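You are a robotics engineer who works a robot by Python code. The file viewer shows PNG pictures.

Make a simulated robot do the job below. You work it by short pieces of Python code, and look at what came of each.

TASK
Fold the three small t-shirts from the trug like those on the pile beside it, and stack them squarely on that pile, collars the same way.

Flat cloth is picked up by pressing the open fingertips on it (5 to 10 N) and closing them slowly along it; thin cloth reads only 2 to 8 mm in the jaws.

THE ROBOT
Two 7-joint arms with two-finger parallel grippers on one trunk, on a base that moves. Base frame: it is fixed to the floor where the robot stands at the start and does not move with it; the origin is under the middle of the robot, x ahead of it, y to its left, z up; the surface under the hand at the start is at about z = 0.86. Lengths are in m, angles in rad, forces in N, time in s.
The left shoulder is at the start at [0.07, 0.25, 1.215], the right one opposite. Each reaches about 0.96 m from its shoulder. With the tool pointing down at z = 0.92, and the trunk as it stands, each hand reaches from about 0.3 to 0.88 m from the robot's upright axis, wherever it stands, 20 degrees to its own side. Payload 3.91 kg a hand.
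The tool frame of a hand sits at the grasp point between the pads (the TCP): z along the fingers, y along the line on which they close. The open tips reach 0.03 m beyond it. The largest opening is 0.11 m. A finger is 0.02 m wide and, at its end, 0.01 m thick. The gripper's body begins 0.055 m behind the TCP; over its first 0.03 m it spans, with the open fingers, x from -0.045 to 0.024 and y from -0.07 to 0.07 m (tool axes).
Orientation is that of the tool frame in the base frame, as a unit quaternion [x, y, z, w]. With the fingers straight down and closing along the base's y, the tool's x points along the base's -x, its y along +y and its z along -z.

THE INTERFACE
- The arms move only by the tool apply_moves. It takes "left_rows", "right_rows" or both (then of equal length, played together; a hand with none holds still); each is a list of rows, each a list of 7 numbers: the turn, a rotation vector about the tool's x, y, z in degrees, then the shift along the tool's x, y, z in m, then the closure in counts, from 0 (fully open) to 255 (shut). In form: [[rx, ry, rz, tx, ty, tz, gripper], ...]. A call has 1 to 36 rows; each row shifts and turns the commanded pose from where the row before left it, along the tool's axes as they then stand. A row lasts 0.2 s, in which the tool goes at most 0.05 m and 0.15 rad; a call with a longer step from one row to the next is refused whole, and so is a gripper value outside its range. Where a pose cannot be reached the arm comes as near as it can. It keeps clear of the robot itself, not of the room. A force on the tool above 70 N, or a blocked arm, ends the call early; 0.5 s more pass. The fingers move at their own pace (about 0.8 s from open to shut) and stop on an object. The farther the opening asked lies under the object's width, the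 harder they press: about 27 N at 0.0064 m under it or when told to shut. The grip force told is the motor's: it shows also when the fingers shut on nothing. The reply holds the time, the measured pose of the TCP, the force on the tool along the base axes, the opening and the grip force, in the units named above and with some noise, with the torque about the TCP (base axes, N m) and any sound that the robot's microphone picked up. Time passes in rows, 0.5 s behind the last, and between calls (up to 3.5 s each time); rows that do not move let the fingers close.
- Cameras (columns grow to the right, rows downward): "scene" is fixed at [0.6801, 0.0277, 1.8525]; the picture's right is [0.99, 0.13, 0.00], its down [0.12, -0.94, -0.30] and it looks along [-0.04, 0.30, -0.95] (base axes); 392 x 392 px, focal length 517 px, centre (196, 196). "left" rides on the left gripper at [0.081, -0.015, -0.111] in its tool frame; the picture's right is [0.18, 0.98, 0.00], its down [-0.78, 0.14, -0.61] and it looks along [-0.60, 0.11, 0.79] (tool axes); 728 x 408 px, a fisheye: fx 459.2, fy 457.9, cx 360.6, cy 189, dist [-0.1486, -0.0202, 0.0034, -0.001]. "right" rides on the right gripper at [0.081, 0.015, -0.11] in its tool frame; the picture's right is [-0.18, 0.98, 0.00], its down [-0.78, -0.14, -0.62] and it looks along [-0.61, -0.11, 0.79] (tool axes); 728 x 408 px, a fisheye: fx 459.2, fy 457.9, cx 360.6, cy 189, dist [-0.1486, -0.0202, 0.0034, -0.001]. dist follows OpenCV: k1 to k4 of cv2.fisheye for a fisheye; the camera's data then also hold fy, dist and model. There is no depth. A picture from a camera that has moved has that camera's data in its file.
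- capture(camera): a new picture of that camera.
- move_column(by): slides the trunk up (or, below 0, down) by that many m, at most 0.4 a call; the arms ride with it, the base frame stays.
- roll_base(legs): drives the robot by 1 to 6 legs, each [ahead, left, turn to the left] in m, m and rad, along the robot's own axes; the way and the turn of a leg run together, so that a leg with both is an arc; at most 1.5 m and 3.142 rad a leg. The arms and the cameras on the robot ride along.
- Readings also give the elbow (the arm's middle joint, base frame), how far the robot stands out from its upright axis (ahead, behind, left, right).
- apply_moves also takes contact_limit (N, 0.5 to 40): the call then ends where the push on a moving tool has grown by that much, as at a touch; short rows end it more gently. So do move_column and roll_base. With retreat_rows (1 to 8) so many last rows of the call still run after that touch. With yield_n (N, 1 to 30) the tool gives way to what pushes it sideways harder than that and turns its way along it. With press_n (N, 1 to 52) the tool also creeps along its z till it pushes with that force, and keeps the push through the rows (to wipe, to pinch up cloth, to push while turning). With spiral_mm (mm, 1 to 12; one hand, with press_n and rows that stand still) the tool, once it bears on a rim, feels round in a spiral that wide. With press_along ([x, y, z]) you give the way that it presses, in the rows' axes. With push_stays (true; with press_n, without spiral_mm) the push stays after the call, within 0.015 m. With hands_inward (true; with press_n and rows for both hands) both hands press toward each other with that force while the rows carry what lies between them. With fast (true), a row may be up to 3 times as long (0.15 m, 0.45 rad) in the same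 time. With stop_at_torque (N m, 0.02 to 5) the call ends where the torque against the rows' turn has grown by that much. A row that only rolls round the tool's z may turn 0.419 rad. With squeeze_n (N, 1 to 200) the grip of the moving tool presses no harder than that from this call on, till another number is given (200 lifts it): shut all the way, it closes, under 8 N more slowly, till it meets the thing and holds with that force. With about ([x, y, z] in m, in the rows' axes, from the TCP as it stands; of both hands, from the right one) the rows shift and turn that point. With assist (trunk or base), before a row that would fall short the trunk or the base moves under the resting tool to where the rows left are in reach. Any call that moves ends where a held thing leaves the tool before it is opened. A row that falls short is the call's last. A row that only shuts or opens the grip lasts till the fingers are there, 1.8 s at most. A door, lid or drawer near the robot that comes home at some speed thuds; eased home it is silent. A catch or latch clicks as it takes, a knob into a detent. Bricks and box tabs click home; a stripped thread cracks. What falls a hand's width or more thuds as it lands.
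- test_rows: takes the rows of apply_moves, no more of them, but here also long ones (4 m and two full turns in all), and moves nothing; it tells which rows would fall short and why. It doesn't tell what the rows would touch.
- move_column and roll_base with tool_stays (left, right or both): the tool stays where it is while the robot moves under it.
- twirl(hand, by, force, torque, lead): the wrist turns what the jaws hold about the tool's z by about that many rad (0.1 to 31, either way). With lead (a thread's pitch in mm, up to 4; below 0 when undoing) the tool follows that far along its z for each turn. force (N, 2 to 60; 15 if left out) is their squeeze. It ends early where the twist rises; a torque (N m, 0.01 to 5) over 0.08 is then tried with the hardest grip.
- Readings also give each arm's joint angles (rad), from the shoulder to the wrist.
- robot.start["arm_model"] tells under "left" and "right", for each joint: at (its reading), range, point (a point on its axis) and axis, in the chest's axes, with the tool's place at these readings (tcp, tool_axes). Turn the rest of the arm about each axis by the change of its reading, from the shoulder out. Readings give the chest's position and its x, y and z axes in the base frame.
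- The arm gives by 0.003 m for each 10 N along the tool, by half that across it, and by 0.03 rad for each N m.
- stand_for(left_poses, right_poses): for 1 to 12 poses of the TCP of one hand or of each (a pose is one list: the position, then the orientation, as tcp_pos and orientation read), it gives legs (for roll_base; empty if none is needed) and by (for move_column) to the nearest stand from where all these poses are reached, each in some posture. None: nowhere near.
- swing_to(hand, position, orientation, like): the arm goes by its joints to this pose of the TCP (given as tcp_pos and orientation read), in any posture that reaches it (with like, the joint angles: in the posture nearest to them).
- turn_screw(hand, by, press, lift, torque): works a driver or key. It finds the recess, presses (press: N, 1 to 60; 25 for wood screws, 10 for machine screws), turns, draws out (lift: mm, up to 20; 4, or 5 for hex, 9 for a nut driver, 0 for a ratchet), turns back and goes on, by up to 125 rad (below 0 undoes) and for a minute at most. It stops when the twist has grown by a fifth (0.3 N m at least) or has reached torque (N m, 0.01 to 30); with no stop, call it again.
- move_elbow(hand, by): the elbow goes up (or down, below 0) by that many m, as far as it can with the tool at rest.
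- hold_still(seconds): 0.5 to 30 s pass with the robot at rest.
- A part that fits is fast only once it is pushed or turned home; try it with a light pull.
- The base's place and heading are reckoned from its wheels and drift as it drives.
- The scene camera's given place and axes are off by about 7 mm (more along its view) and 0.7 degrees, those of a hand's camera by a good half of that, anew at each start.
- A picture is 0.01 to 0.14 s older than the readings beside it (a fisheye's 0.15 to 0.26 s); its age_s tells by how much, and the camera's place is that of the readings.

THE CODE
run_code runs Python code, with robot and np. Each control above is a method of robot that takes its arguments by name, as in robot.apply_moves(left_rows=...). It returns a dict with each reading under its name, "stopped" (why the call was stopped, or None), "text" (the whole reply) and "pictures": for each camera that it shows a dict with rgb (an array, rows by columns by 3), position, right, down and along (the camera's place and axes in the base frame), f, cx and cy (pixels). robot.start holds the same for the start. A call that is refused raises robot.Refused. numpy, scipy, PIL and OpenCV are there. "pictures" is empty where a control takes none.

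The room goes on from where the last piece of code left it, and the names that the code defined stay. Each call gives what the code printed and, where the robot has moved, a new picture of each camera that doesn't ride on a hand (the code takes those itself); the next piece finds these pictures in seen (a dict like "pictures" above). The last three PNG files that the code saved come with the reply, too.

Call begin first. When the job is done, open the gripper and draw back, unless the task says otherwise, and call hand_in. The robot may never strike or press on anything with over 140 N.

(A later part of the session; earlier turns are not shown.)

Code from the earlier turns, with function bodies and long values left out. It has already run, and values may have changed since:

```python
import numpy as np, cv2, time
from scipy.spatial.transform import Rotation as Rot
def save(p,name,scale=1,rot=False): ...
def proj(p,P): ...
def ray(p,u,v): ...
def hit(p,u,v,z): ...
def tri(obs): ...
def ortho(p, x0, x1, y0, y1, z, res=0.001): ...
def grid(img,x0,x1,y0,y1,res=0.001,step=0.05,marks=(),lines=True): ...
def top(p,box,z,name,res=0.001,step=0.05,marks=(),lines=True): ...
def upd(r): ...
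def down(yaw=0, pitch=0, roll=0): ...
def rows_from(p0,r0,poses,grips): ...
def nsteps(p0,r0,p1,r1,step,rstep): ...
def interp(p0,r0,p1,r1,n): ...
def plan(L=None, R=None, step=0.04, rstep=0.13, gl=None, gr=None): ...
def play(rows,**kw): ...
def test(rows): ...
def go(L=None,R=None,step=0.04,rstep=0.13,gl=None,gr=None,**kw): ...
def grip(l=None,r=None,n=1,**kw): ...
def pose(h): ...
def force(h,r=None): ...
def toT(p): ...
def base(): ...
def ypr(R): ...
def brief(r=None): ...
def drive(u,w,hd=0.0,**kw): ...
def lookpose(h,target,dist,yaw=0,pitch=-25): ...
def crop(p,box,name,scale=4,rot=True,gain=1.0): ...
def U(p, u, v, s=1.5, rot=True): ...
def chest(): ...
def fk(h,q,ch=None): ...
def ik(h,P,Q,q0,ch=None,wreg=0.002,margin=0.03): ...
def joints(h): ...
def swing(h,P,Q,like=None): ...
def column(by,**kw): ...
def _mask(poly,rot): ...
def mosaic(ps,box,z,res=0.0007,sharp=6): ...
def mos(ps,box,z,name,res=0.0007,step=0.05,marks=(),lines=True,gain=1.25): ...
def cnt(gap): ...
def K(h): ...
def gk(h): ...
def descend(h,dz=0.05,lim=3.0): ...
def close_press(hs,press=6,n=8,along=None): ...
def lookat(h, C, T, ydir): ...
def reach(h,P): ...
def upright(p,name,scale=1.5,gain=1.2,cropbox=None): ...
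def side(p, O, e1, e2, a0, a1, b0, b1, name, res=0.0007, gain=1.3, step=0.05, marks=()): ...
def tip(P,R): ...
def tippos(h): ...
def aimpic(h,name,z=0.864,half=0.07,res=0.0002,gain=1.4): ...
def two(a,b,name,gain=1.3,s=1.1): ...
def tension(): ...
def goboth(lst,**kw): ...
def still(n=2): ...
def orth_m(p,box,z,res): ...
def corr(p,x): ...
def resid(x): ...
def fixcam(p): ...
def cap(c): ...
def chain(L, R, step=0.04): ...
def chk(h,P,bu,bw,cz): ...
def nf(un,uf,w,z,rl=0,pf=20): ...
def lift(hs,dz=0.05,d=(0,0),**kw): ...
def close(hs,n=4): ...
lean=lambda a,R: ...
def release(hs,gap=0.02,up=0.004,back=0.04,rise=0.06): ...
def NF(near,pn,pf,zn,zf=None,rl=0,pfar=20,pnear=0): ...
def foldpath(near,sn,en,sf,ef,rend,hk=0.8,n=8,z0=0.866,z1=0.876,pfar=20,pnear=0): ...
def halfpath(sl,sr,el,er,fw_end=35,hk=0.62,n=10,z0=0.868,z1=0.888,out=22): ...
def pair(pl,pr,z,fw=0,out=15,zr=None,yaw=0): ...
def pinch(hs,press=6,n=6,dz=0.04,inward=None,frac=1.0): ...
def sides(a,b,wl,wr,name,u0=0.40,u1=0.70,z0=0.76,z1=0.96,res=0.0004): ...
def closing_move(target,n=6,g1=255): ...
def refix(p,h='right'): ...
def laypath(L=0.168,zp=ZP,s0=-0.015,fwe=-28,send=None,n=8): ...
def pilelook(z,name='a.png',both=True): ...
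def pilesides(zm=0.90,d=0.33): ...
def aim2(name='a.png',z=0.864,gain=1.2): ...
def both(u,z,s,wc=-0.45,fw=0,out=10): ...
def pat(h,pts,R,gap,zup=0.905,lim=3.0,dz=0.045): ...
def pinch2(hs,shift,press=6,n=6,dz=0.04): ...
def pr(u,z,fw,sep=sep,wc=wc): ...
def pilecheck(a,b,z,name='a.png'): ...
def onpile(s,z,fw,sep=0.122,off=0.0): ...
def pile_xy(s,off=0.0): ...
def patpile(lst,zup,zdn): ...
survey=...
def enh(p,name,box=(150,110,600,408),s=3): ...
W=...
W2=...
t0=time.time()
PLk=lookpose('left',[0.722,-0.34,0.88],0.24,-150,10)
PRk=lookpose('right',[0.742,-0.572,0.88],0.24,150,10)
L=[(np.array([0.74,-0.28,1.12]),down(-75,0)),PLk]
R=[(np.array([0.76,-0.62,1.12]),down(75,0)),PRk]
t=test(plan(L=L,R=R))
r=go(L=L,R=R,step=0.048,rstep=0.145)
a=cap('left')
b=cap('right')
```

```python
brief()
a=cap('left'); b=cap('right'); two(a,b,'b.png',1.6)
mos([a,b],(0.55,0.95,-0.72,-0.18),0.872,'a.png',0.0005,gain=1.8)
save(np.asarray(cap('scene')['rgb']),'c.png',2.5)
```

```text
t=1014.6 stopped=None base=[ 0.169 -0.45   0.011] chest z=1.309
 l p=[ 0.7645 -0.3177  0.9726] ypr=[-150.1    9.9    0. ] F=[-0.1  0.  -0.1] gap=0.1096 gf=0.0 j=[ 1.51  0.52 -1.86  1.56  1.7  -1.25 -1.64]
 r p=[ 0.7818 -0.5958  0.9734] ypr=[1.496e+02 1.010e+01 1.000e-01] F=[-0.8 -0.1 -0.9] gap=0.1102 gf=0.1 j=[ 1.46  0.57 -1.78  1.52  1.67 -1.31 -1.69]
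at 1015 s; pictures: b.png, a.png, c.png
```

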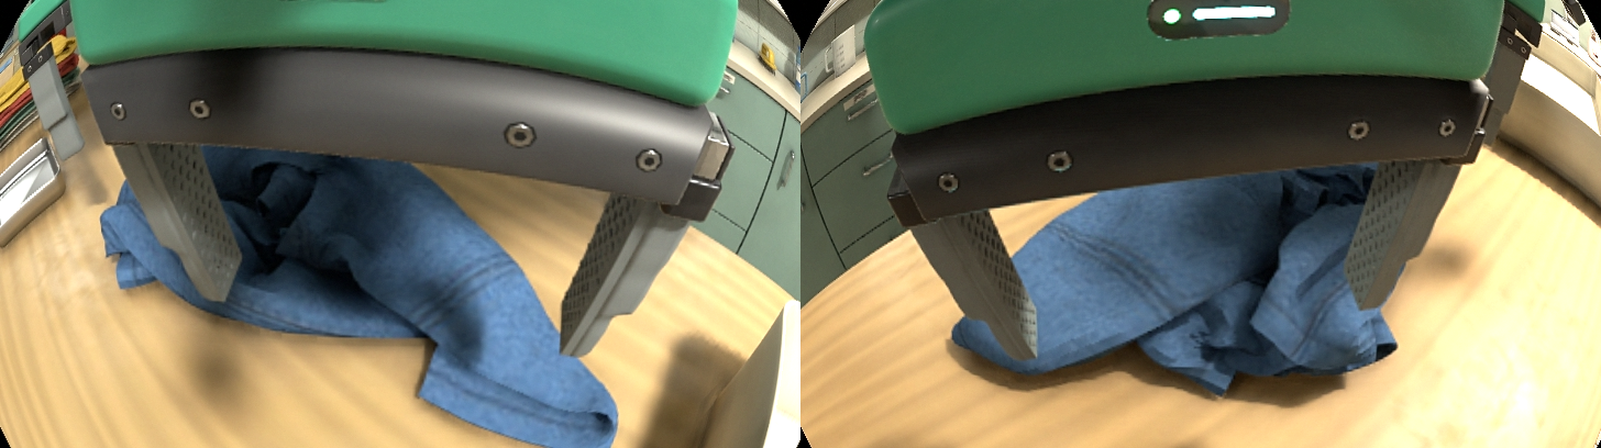

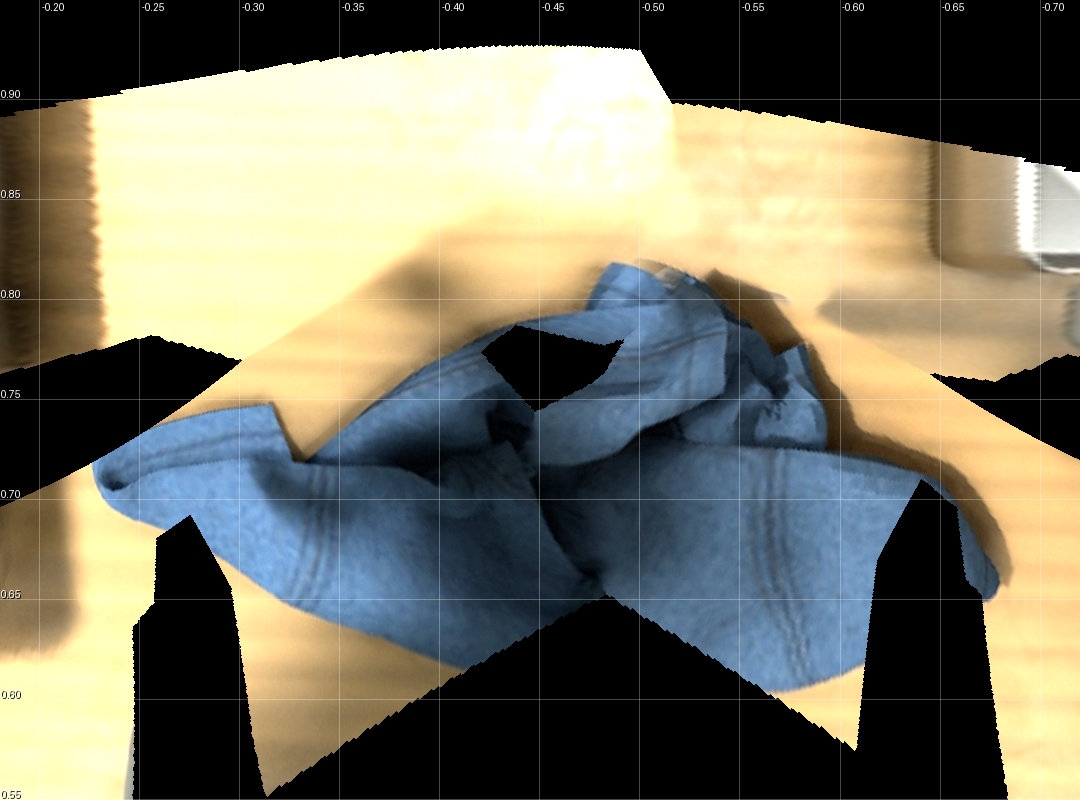

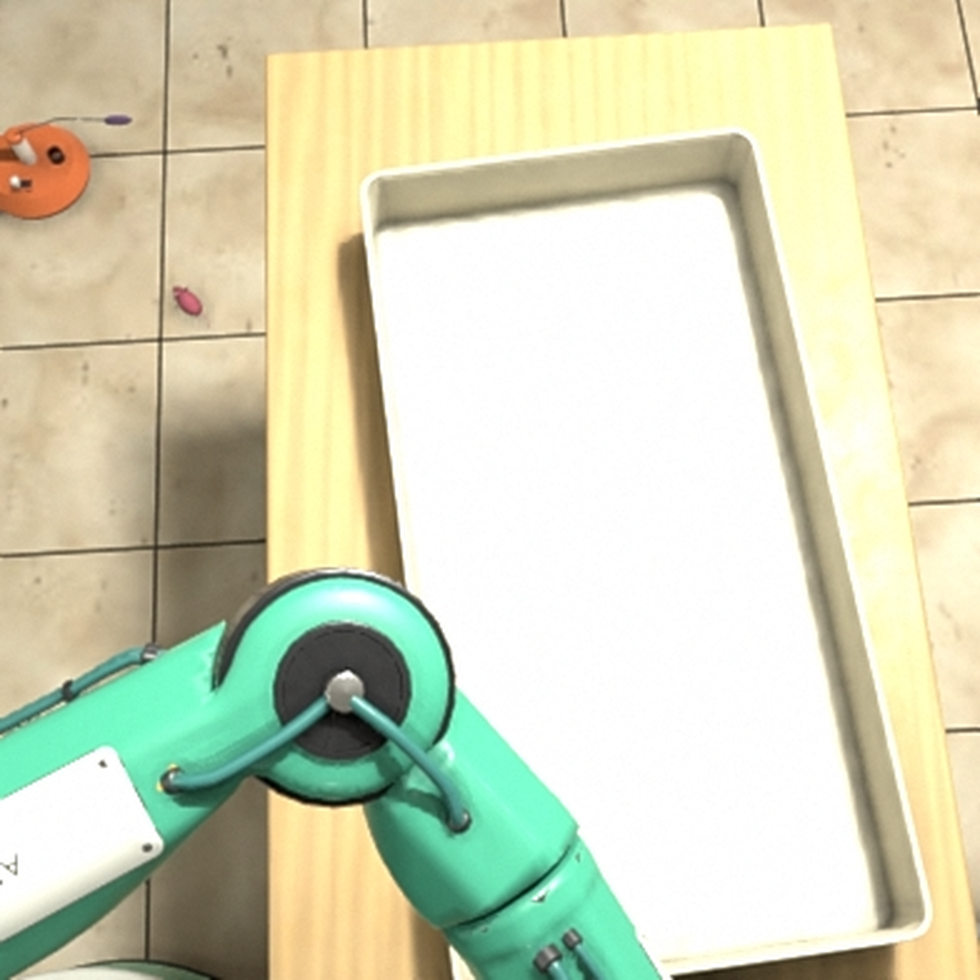

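```python
L=tip([0.718,-0.345,0.925],down(-90,12)); R=tip([0.730,-0.592,0.925],down(95,10))
print(test(plan(L=L,R=R)))
go(L=L,R=R,gl=cnt(0.045),gr=cnt(0.05)); still(1); brief()
a,b=aim2('a.png',z=0.875,gain=1.6)
```

```text
every row is in reach
t=1017.1 stopped=None base=[ 0.169 -0.45   0.011] chest z=1.311
 l p=[ 0.719  -0.3391  0.9537] ypr=[-89.9  12.   -0.1] F=[ 0.3 -0.4 -0.3] gap=0.0453 gf=0.1 j=[ 1.49  0.6  -1.92  1.79  1.49 -1.01 -0.38]
 r p=[ 0.7309 -0.5998  0.9544] ypr=[95.4 10.1 -0. ] F=[-0.8  0.3 -0.5] gap=0.0504 gf=0.0 j=[ 1.42  0.71 -1.81  1.78  1.48 -1.12 -0.58]
at 1017 s; pictures: scene, a.png
```

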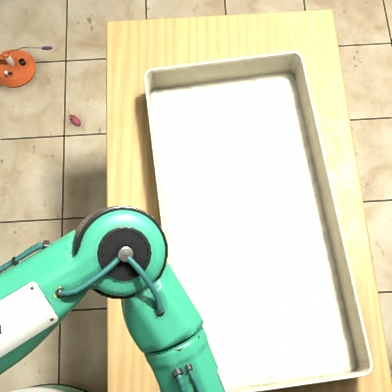

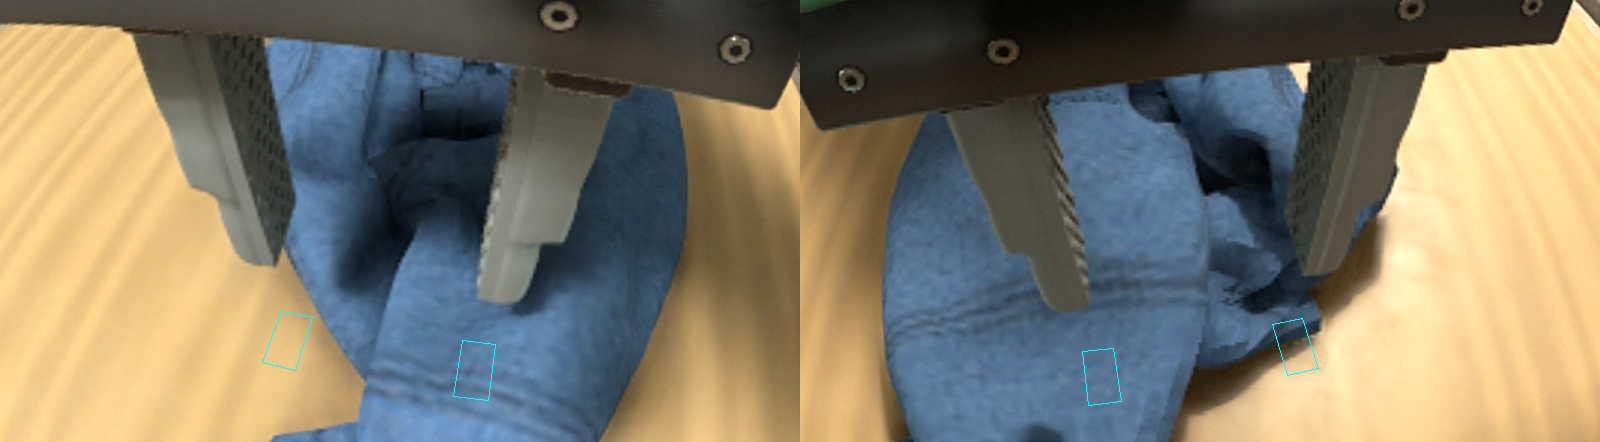

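```python
L=tip([0.717,-0.340,0.871],down(-90,12)); R=tip([0.728,-0.590,0.872],down(95,10))
go(L=L,R=R,step=0.015); still(1); brief()
a,b=aim2('a.png',z=0.871,gain=1.8)
```

```text
t=1018.7 stopped=None base=[ 0.169 -0.45   0.011] chest z=1.311
 l p=[ 0.7169 -0.3348  0.9002] ypr=[-90.   12.1   0. ] F=[-0.1  0.2 -0.4] gap=0.0453 gf=0.1 j=[ 1.4   0.59 -1.94  1.73  1.42 -0.95 -0.4 ]
 r p=[ 0.7292 -0.5923  0.9005] ypr=[94.8 10.   0.1] F=[-0.2  0.2  0.7] gap=0.0504 gf=0.1 j=[ 1.33  0.66 -1.83  1.71  1.42 -1.05 -0.58]
at 1019 s; pictures: scene, a.png
```

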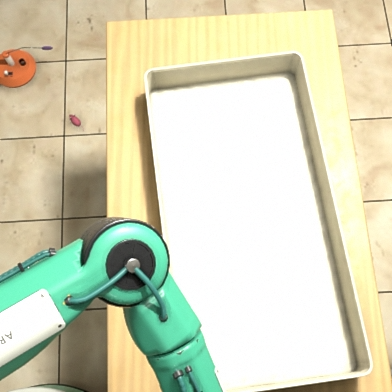

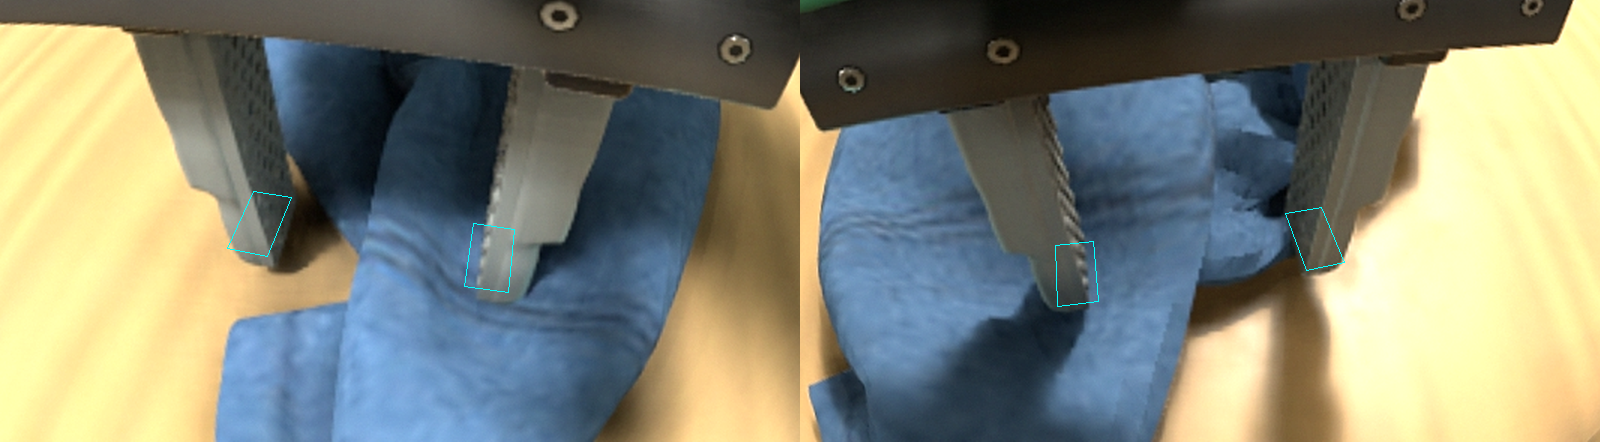

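```python
go(R=tip([0.728,-0.595,0.873],down(95,10)),step=0.01)
grip(l=255,r=255); still(2); brief()
lift(['left','right'],0.07,step=0.02); still(1); brief()
a=cap('left'); b=cap('right'); two(a,b,'a.png',1.7)
```

```text
t=1020.7 stopped=None base=[ 0.169 -0.45   0.011] chest z=1.311
 l p=[ 0.717  -0.335   0.9006] ypr=[-90.   12.2   0.1] F=[ 0.5 -0.1  0.8] gap=0.0022 gf=27.0 j=[ 1.4   0.59 -1.94  1.73  1.42 -0.95 -0.4 ]
 r p=[ 0.7297 -0.6012  0.904 ] ypr=[94.8 10.1 -0.1] F=[ 0.3  0.5 -0.3] gap=0.0016 gf=26.3 j=[ 1.34  0.69 -1.83  1.72  1.41 -1.05 -0.59]
t=1022.5 stopped=None base=[ 0.169 -0.45   0.011] chest z=1.311
 l p=[ 0.7152 -0.3357  0.9712] ypr=[-90.   12.2   0.1] F=[-0.7 -0.5  0.1] gap=0.0022 gf=26.8 j=[ 1.51  0.63 -1.9   1.82  1.5  -1.03 -0.38]
 r p=[ 0.7283 -0.6015  0.9729] ypr=[95.  10.1 -0.1] F=[-0.2  0.1  0.3] gap=0.0016 gf=26.9 j=[ 1.44  0.73 -1.8   1.81  1.49 -1.14 -0.56]
at 1023 s; pictures: scene, a.png
```

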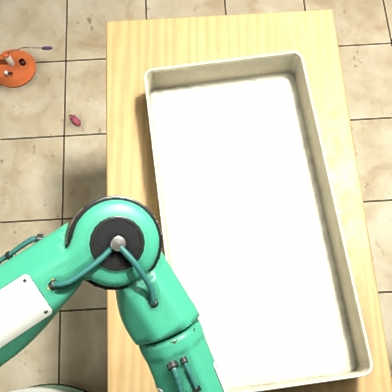

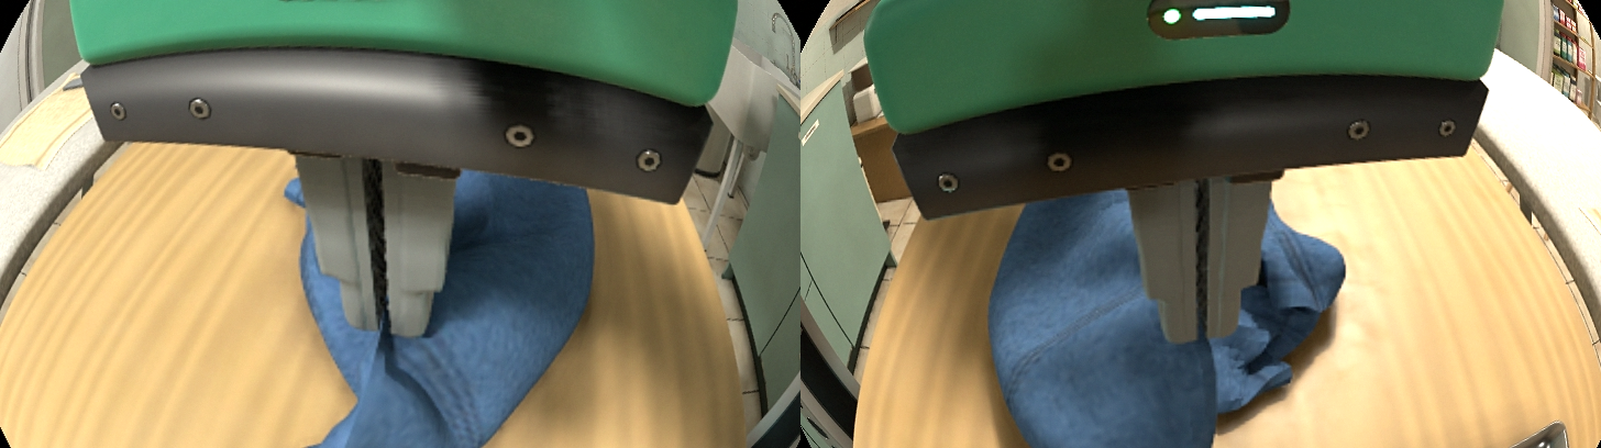

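```python
goboth([both(0.74,1.10,0.26,wc=-0.46,fw=0),both(0.78,1.36,0.265,fw=10)],step=0.035); still(2); brief()
print(tension())
a=cap('left'); b=cap('right'); two(a,b,'a.png',1.7)
```

```text
t=1026.8 stopped=None base=[ 0.169 -0.45   0.011] chest z=1.311
 l p=[ 0.7759 -0.3099  1.3908] ypr=[-92.   10.   10.3] F=[ 0.6  0.2 -0.1] gap=0.0022 gf=27.1 j=[ 2.08  0.61 -1.6   1.59  1.94 -1.58 -0.57]
 r p=[ 0.7738 -0.5888  1.3911] ypr=[ 91.9   9.6 -10.1] F=[ 0.1 -0.  -0.1] gap=0.0016 gf=26.6 j=[ 2.01  0.63 -1.49  1.61  1.88 -1.65 -0.55]
(np.float64(0.2685), -0.71, 0.99)
at 1028 s; pictures: scene, a.png
```

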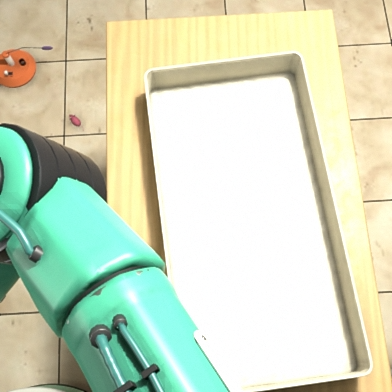

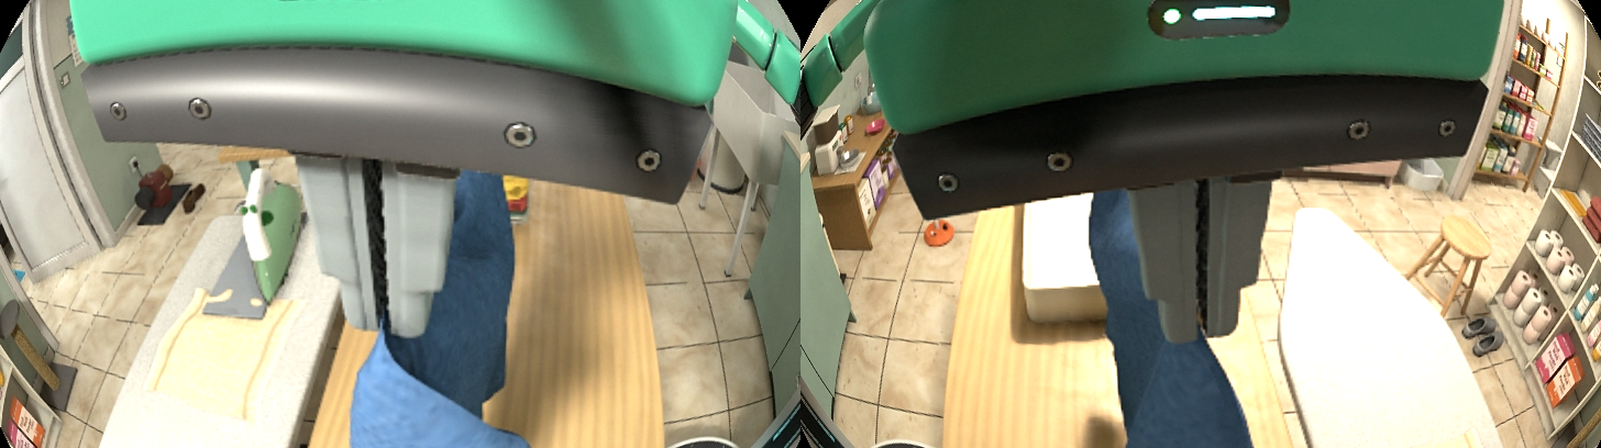

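```python
for s in (0.28,0.29,0.298):
    goboth([both(0.78,1.36,s,fw=10)]); t=tension(); print(s,t)
    if (t[1]+t[2])/2>1.0: break
SS=s
a=cap('left'); b=cap('right'); two(a,b,'a.png',1.7)
```

```text
0.28 (np.float64(0.2756), -0.37, -0.03)
0.29 (np.float64(0.2917), 0.52, 0.38)
0.298 (np.float64(0.2972), 0.27, 0.07)
at 1034 s; pictures: scene, a.png
```

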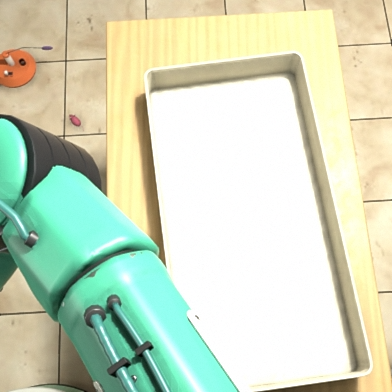

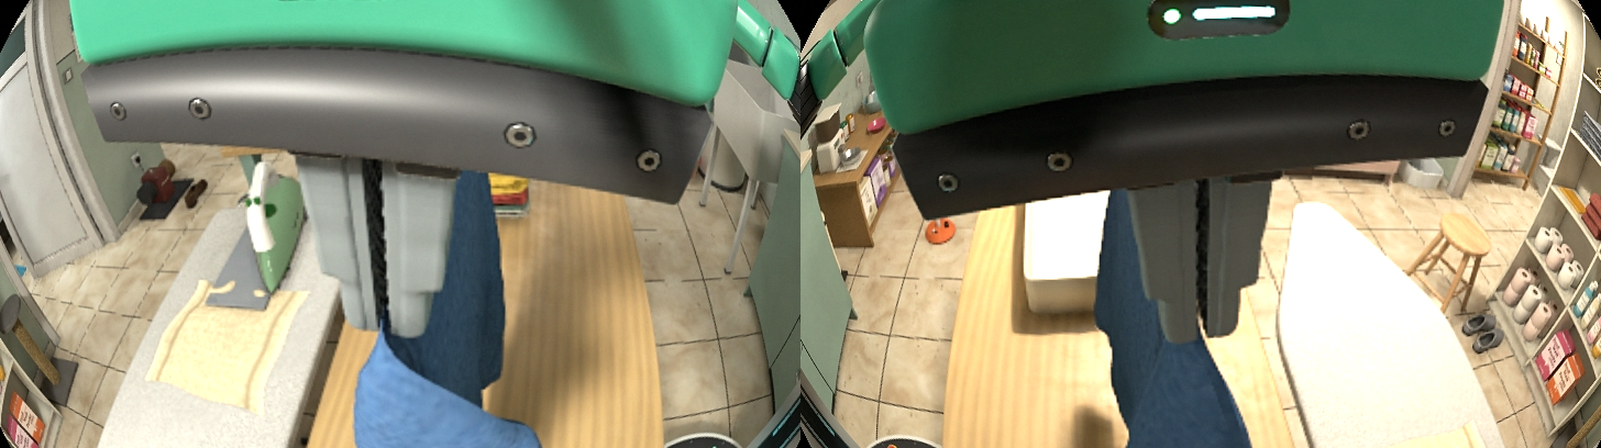

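```python
for s in (0.306,0.314,0.322):
    goboth([both(0.78,1.36,s,fw=10)]); t=tension(); print(s,t)
    if (t[1]+t[2])/2>0.9: break
SS=s; brief()
a=cap('left'); b=cap('right'); two(a,b,'a.png',1.7)
```

```text
0.306 (np.float64(0.3051), 0.89, -0.38)
0.314 (np.float64(0.3136), 1.19, 1.89)
t=1037.4 stopped=None base=[ 0.169 -0.45   0.011] chest z=1.311
 l p=[ 0.7747 -0.2882  1.389 ] ypr=[-92.    9.9  10.2] F=[-0.7 -1.2 -0.6] gap=0.0022 gf=27.8 j=[ 2.08  0.65 -1.59  1.61  1.94 -1.59 -0.6 ]
 r p=[ 0.7758 -0.6122  1.3866] ypr=[91.7  9.8 -9.9] F=[ 0.8  1.9 -0.7] gap=0.0016 gf=26.8 j=[ 2.    0.68 -1.49  1.61  1.88 -1.66 -0.59]
at 1038 s; pictures: scene, a.png
```

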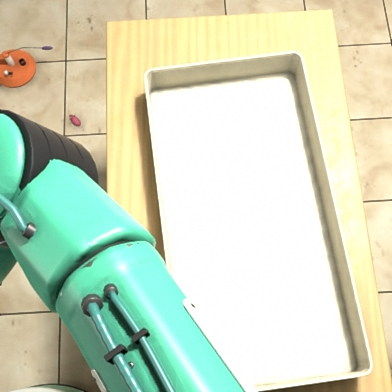

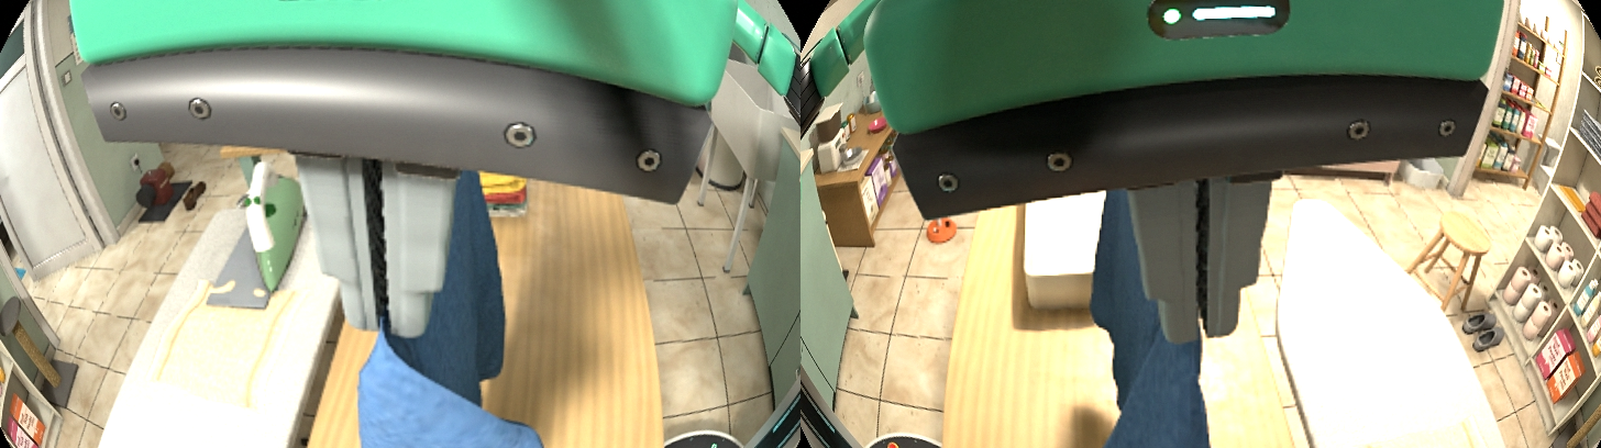

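```python
SS=0.308; WC=-0.465
def bb(u,z,fw,k):  # k: 0 hanging .. 1 lying
    return pair((u,WC+SS/2),(u+0.008*k,WC-SS/2),z,fw,10,zr=z-0.008*(1-k))
goboth([bb(0.998,1.32,30,0)],step=0.03); still(5); brief()
a=cap('left'); b=cap('right'); two(a,b,'a.png',1.5)
```

```text
t=1042.3 stopped=None base=[ 0.169 -0.45   0.011] chest z=1.311
 l p=[ 0.9825 -0.3056  1.3463] ypr=[-95.    8.8  30.3] F=[ 0.7 -2.3 -0.3] gap=0.0022 gf=27.1 j=[ 1.91  0.41 -1.64  1.1   1.62 -1.25 -0.9 ]
 r p=[ 0.9837 -0.6251  1.3373] ypr=[ 95.    8.5 -30.5] F=[-0.   1.4 -0.3] gap=0.0016 gf=26.8 j=[ 1.85  0.5  -1.55  1.15  1.55 -1.29 -0.93]
at 1043 s; pictures: scene, a.png
```

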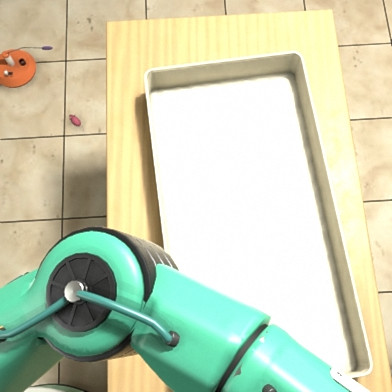

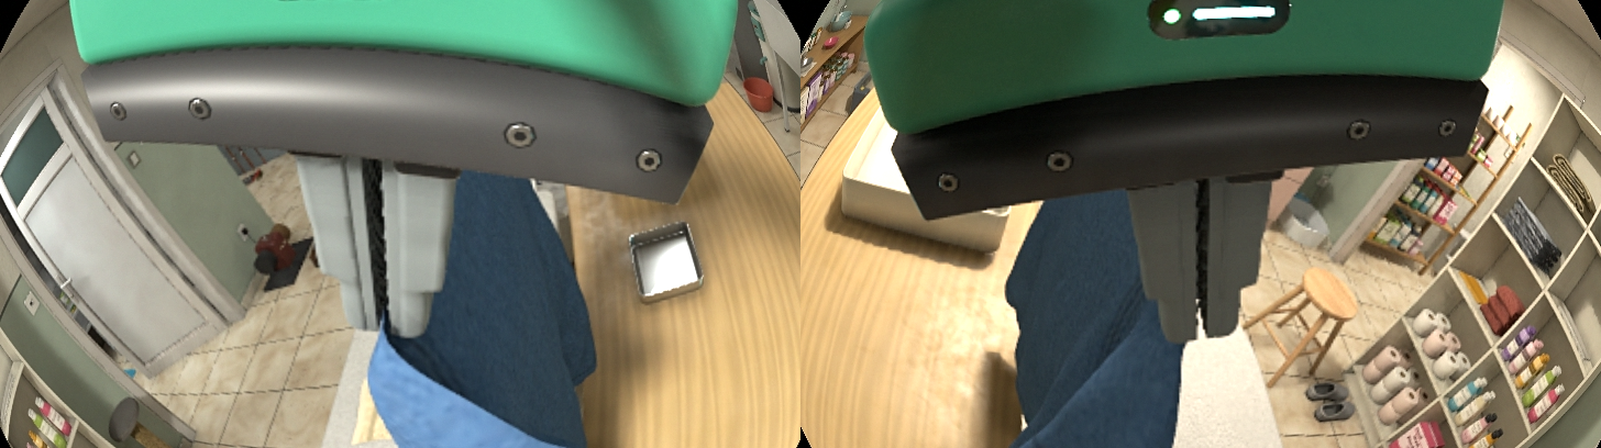

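```python
SS=0.303
goboth([bb(0.988,1.275,30,0),bb(0.928,1.21,30,0.2),bb(0.633,0.92,30,0.9),bb(0.568,0.878,30,1)],step=0.03); still(2); brief()
a=cap('left'); b=cap('right'); two(a,b,'a.png',1.5)
```

```text
t=1050.6 stopped=None base=[ 0.169 -0.45   0.011] chest z=1.314
 l p=[ 0.5551 -0.3058  0.8988] ypr=[-95.    8.2  30.4] F=[-0.  -0.7 -0.8] gap=0.0022 gf=27.1 j=[ 1.19  0.76 -2.1   2.33  0.21 -1.24  0.35]
 r p=[ 0.5605 -0.6226  0.905 ] ypr=[ 94.9   8.3 -30.5] F=[-0.1  0.5  0.2] gap=0.0016 gf=27.1 j=[ 1.08  0.93 -1.96  2.36  0.2  -1.18  0.2 ]
at 1051 s; pictures: scene, a.png
```

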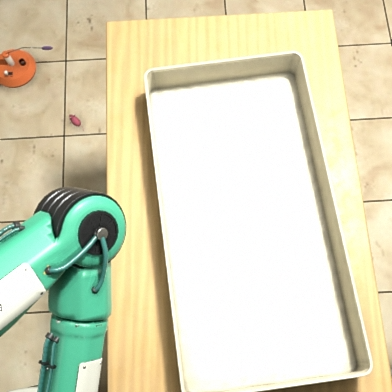

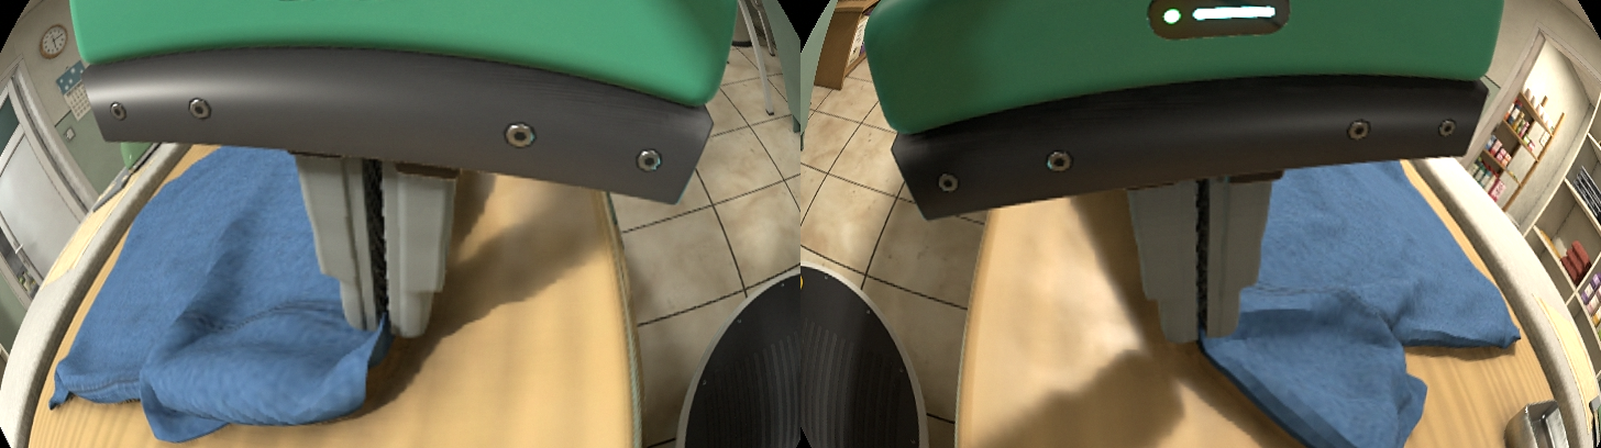

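```python
goboth([bb(0.558,0.876,30,1)],step=0.01)
grip(l=cnt(0.025),r=cnt(0.025)); still(1)
goboth([both(0.538,0.91,SS,wc=WC,fw=30),both(0.59,0.98,SS,wc=WC,fw=20),both(0.68,1.12,0.3,wc=WC,fw=10)],step=0.03)
survey(wc=-0.45,box=(0.45,1.05,-0.78,-0.14)); brief()
```

```text
t=1063.3 stopped=None base=[ 0.169 -0.45   0.011] chest z=1.308
 l p=[ 0.7792 -0.3257  1.259 ] ypr=[  0.1 -17.8  -0.3] F=[0.2 0.2 1.3] gap=0.1100 gf=0.0 j=[ 1.96  0.42 -1.83  1.38  2.18 -1.74  0.92]
 r p=[ 0.7819 -0.5744  1.26  ] ypr=[  0.3 -18.2  -0.1] F=[-0.1  0.5 -1. ] gap=0.1100 gf=0.2 j=[ 1.89  0.46 -1.72  1.38  2.1  -1.81  0.95]
at 1063 s; pictures: scene, a.png
```

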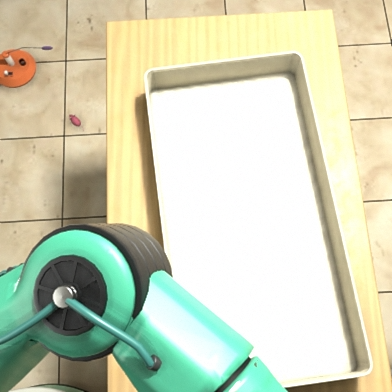

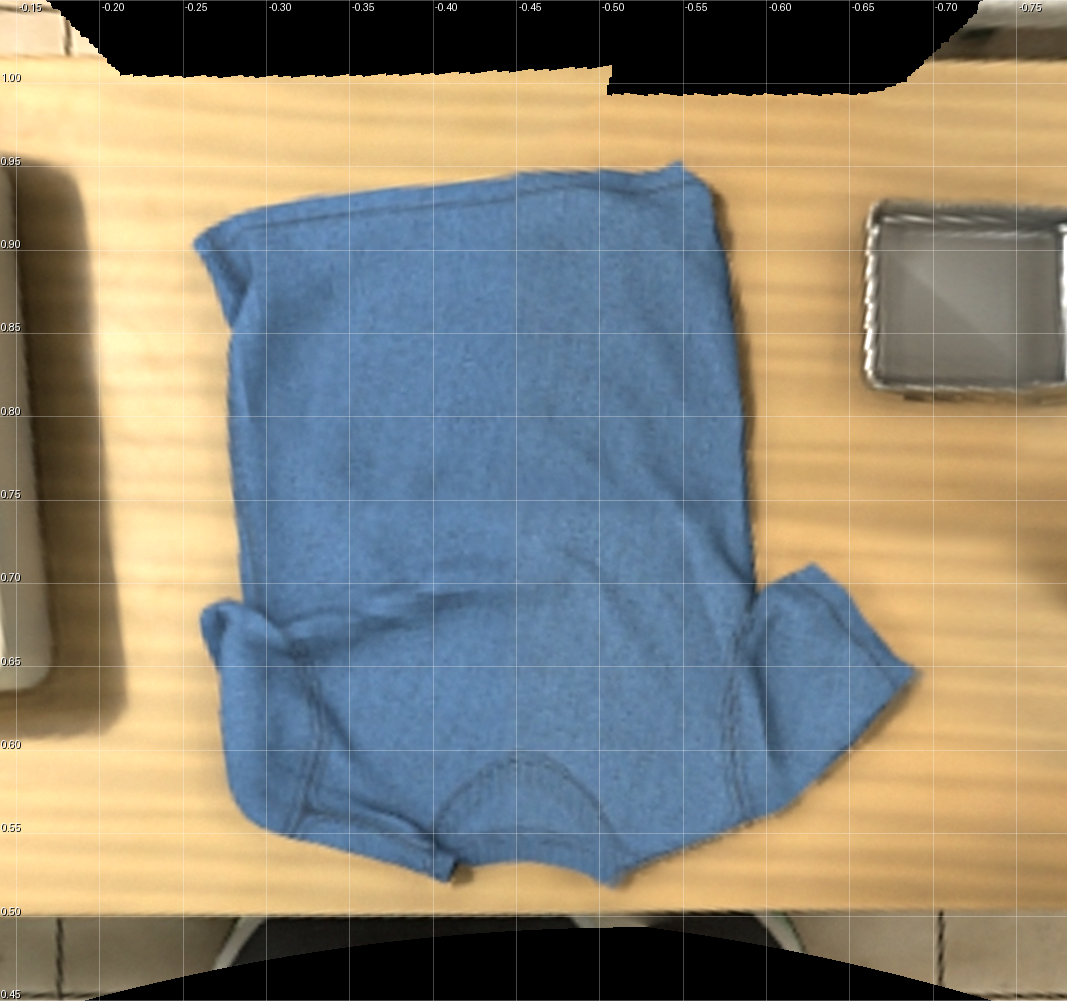

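```python
PL_=lookpose('left',[0.64,-0.28,0.865],0.27,-90,25); PR_=lookpose('right',[0.88,-0.33,0.865],0.30,0,-10)
PR_=(np.array([0.78,-0.60,1.2]),down(0,-10))
print(PL_[0],test(plan(L=PL_,R=PR_)))
go(L=PL_,R=PR_); still(1); a=cap('left')
PL2=lookpose('left',[0.87,-0.28,0.865],0.27,-90,25); print(PL2[0],test(plan(L=PL2)))
go(L=PL2); still(1); b=cap('left'); two(a,b,'a.png',1.5); brief()
```

```text
[ 0.63882908 -0.18507706  0.96083028] every row is in reach
[ 0.86882908 -0.18507706  0.96083028] every row is in reach
t=1070.6 stopped=None base=[ 0.169 -0.45   0.011] chest z=1.308
 l p=[ 0.8701 -0.1871  0.9607] ypr=[-90.1  24.9   0. ] F=[-1.1  0.3  1. ] gap=0.1100 gf=0.0 j=[ 1.4   0.71 -1.74  1.22  1.97 -1.07 -1.23]
 r p=[ 0.7778 -0.5991  1.2006] ypr=[ 0.1 -9.9 -0. ] F=[0.3 0.3 0. ] gap=0.1100 gf=0.0 j=[ 1.85  0.57 -1.76  1.56  1.94 -1.63  0.97]
at 1071 s; pictures: scene, a.png
```

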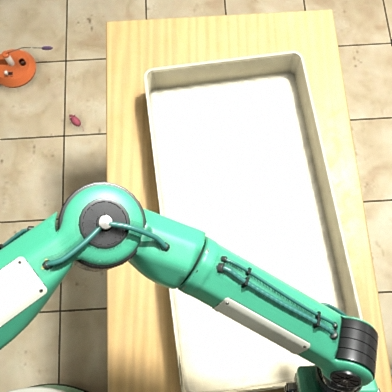

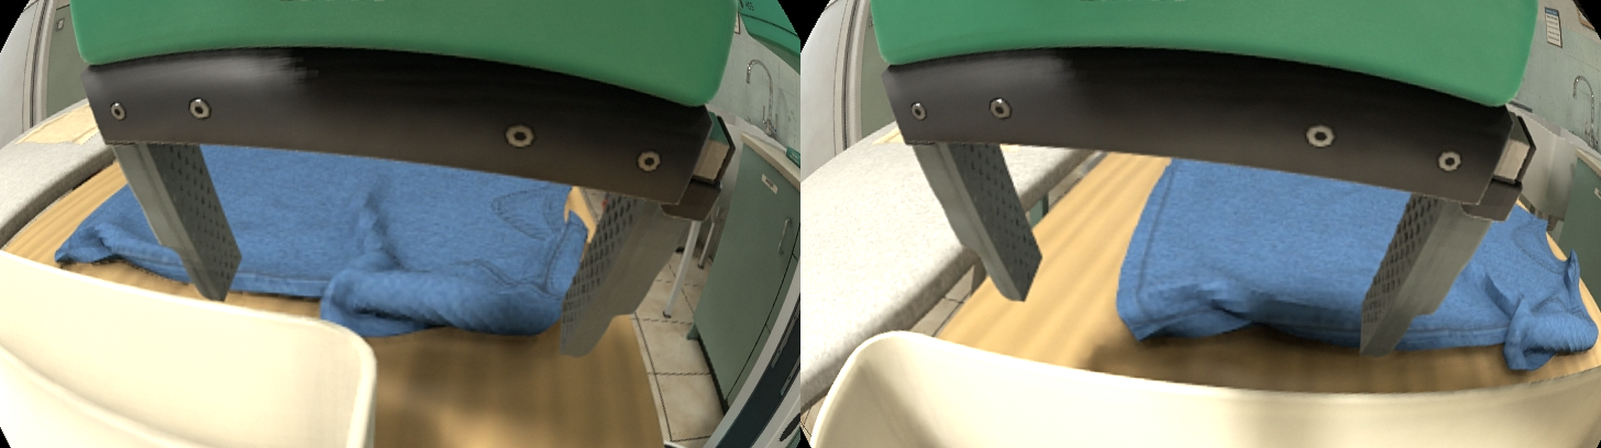

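```python
go(L=[(np.array([0.85,-0.26,1.02]),down(-80,20)),(np.array([0.66,-0.30,1.02]),down(-20,25)),tip([0.605,-0.279,0.915],down(0,25))],gl=cnt(0.05))
PR_=lookpose('right',[0.61,-0.29,0.89],0.33,150,25); print(PR_[0],test(plan(R=PR_)))
still(1); p,im=aimpic('left',None,0.864,gain=1.6); im.save('a.png'); brief()
```

```text
[ 0.73161327 -0.36571497  1.02278066] every row is in reach
t=1075.1 stopped=None base=[ 0.169 -0.45   0.011] chest z=1.308
 l p=[ 0.5926 -0.279   0.9424] ypr=[-0.  25.3 -0.1] F=[-0.3  0.7 -0.2] gap=0.0494 gf=0.0 j=[ 1.35  0.78 -2.01  2.34  0.56 -1.35  1.79]
 r p=[ 0.7779 -0.5993  1.2006] ypr=[ 0.1 -9.9  0.1] F=[-0.7 -0.7 -0.3] gap=0.1100 gf=0.1 j=[ 1.85  0.57 -1.77  1.56  1.95 -1.63  0.96]
at 1075 s; pictures: scene, a.png
```

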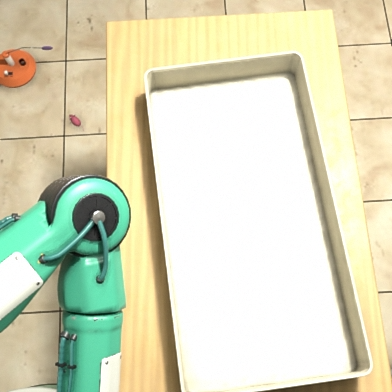

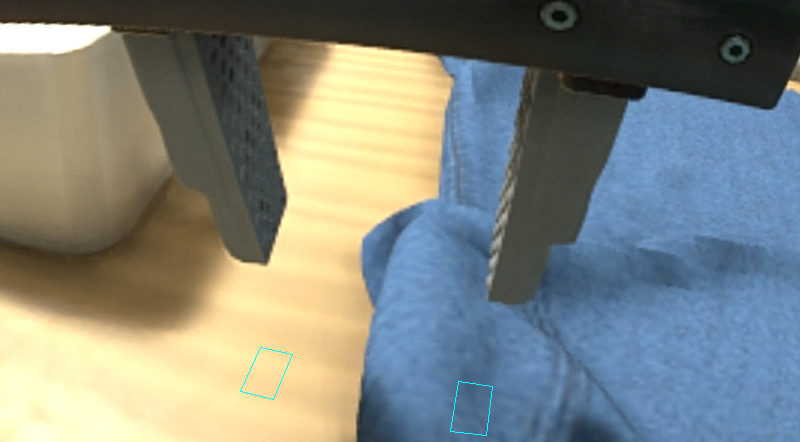

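```python
PR_=lookpose('right',[0.61,-0.28,0.89],0.42,140,25)
go(L=tip([0.607,-0.281,0.866],down(0,25)),step=0.015)
grip(l=255); still(1); brief()
go(L=[tip([0.607,-0.283,0.90],down(0,25)),tip([0.607,-0.290,0.93],lean(25,down(0,25)))],step=0.015); still(2); brief()
print(PR_[0],test(plan(R=[(np.array([0.82,-0.55,1.15]),down(70,10)),PR_])))
a=cap('left'); b=cap('right'); two(a,b,'a.png',1.5)
```

```text
t=1077.4 stopped=None base=[ 0.169 -0.45   0.011] chest z=1.306
 l p=[ 0.5925 -0.2812  0.8939] ypr=[-0.1 24.9 -0.1] F=[-0.1 -0.8  5.9] gap=0.0037 gf=27.2 j=[ 1.27  0.74 -2.05  2.25  0.48 -1.29  1.81]
 r p=[ 0.7784 -0.6004  1.2007] ypr=[ 0.1 -9.9  0.1] F=[-1.1  0.9  1.3] gap=0.1100 gf=0.0 j=[ 1.85  0.57 -1.77  1.56  1.95 -1.63  0.96]
t=1079.9 stopped=None base=[ 0.169 -0.45   0.011] chest z=1.309
 l p=[ 0.5949 -0.299   0.9542] ypr=[-11.1  22.6  27.3] F=[-0.2  0.   0.3] gap=0.0037 gf=26.7 j=[ 1.39  0.46 -2.03  2.22  0.78 -1.79  1.79]
 r p=[ 0.7787 -0.6006  1.2007] ypr=[ 0.1 -9.9  0.1] F=[ 0.5 -0.3  0.2] gap=0.1100 gf=0.1 j=[ 1.85  0.57 -1.77  1.56  1.95 -1.63  0.97]
[ 0.76811538 -0.42593066  1.07684678] every row is in reach
at 1080 s; pictures: scene, a.png
```

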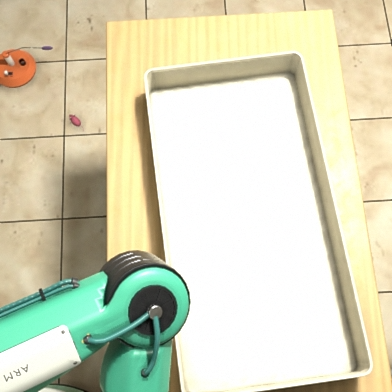

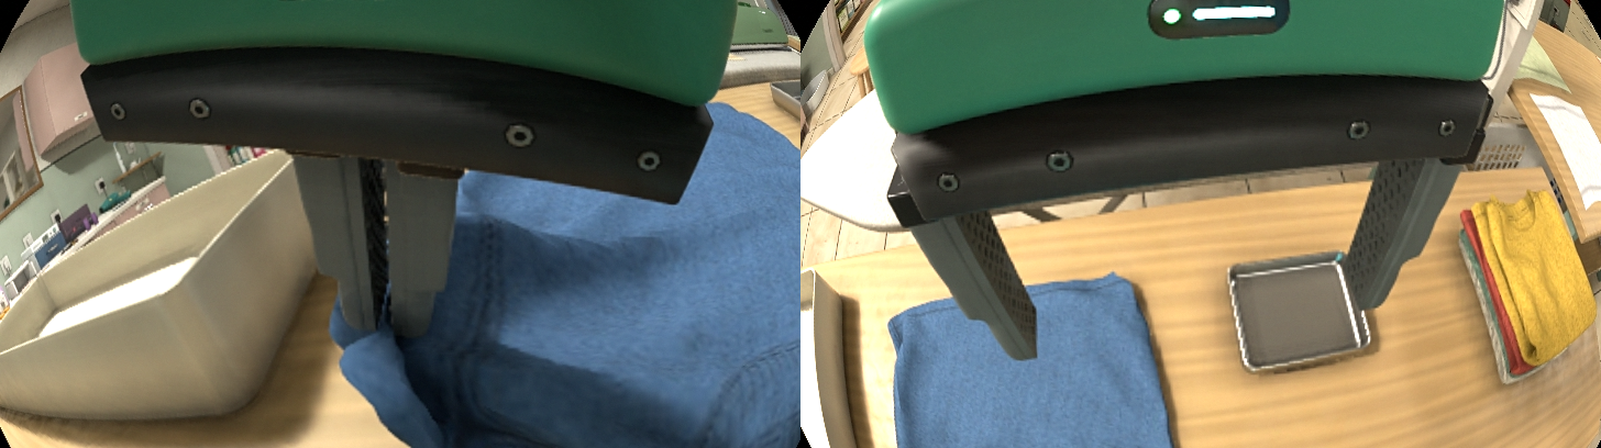

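```python
PR_=lookpose('right',[0.61,-0.29,0.90],0.38,172,35)
W=[(np.array([0.82,-0.55,1.15]),down(70,10)),(np.array([0.82,-0.45,1.08]),down(140,20)),PR_]
t=test(plan(R=W)); print(PR_[0],t)
if 'every' in t:
    go(R=W); still(1); a=cap('left'); b=cap('right'); two(a,b,'a.png',1.5); brief()
```

```text
[ 0.81542069 -0.32670532  1.02855966] right hand would fall short: row 25 (row 25: joint 2 at its end (1 is at the shoulder); short by 0.005 m and 0.017 rad; the last pose is in reach with the trunk moved by -0.05 m; with assist the robot looks for a place from which the rows are in reach)
at 1080 s; pictures: scene
```

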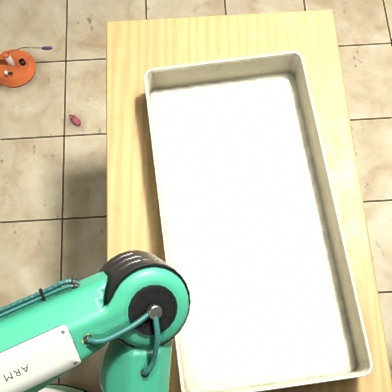

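```python
PR_=lookpose('right',[0.61,-0.29,0.90],0.38,163,33)
W=[(np.array([0.82,-0.55,1.15]),down(70,10)),(np.array([0.82,-0.45,1.08]),down(140,20)),PR_]
t=test(plan(R=W)); print(PR_[0],t)
go(R=W); still(1); a=cap('left'); b=cap('right'); two(a,b,'a.png',1.5); brief()
```

```text
[ 0.80273755 -0.35703938  1.03575894] every row is in reach
t=1085.9 stopped=None base=[ 0.169 -0.45   0.011] chest z=1.306
 l p=[ 0.5956 -0.2987  0.9538] ypr=[-11.1  22.6  27.1] F=[-0.   0.3 -0.2] gap=0.0037 gf=27.0 j=[ 1.39  0.46 -2.03  2.22  0.79 -1.79  1.79]
 r p=[ 0.8018 -0.3563  1.0345] ypr=[162.7  33.    0.5] F=[-0.2 -0.3  0.3] gap=0.1100 gf=0.2 j=[ 1.39 -0.08 -1.54  0.74  1.93 -1.72 -2.  ]
at 1086 s; pictures: scene, a.png
```

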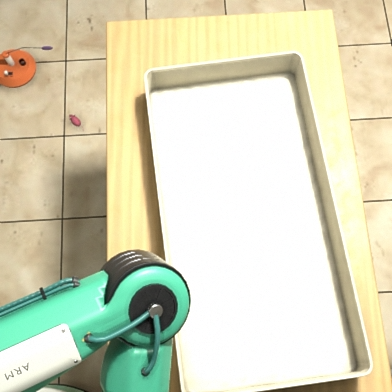

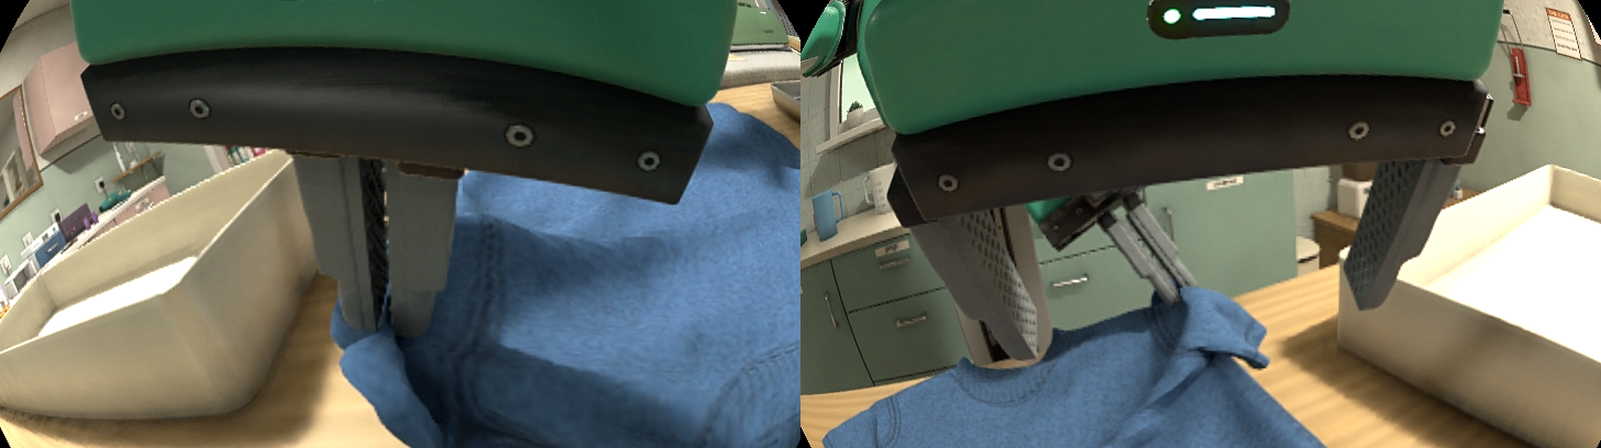

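```python
go(L=[tip([0.603,-0.268,0.915],lean(42,down(0,25))),tip([0.603,-0.272,0.895],lean(42,down(0,25)))],step=0.012); still(1)
a=cap('right')
go(L=tip([0.603,-0.275,0.882],lean(40,down(0,25))),step=0.01); still(1)
b=cap('right'); two(a,b,'a.png',1.5); brief()
```

```text
t=1089.5 stopped=None base=[ 0.169 -0.45   0.011] chest z=1.310
 l p=[ 0.5903 -0.2942  0.9036] ypr=[-16.5  19.2  42.7] F=[ 0.6 -0.   0. ] gap=0.0032 gf=26.2 j=[ 1.39  0.26 -2.24  2.05  0.87 -1.85  1.86]
 r p=[ 0.8019 -0.3567  1.0346] ypr=[162.7  33.    0.5] F=[ 0.6  0.1 -0.5] gap=0.1100 gf=0.0 j=[ 1.39 -0.08 -1.54  0.74  1.93 -1.72 -2.  ]
at 1089 s; pictures: scene, a.png
```

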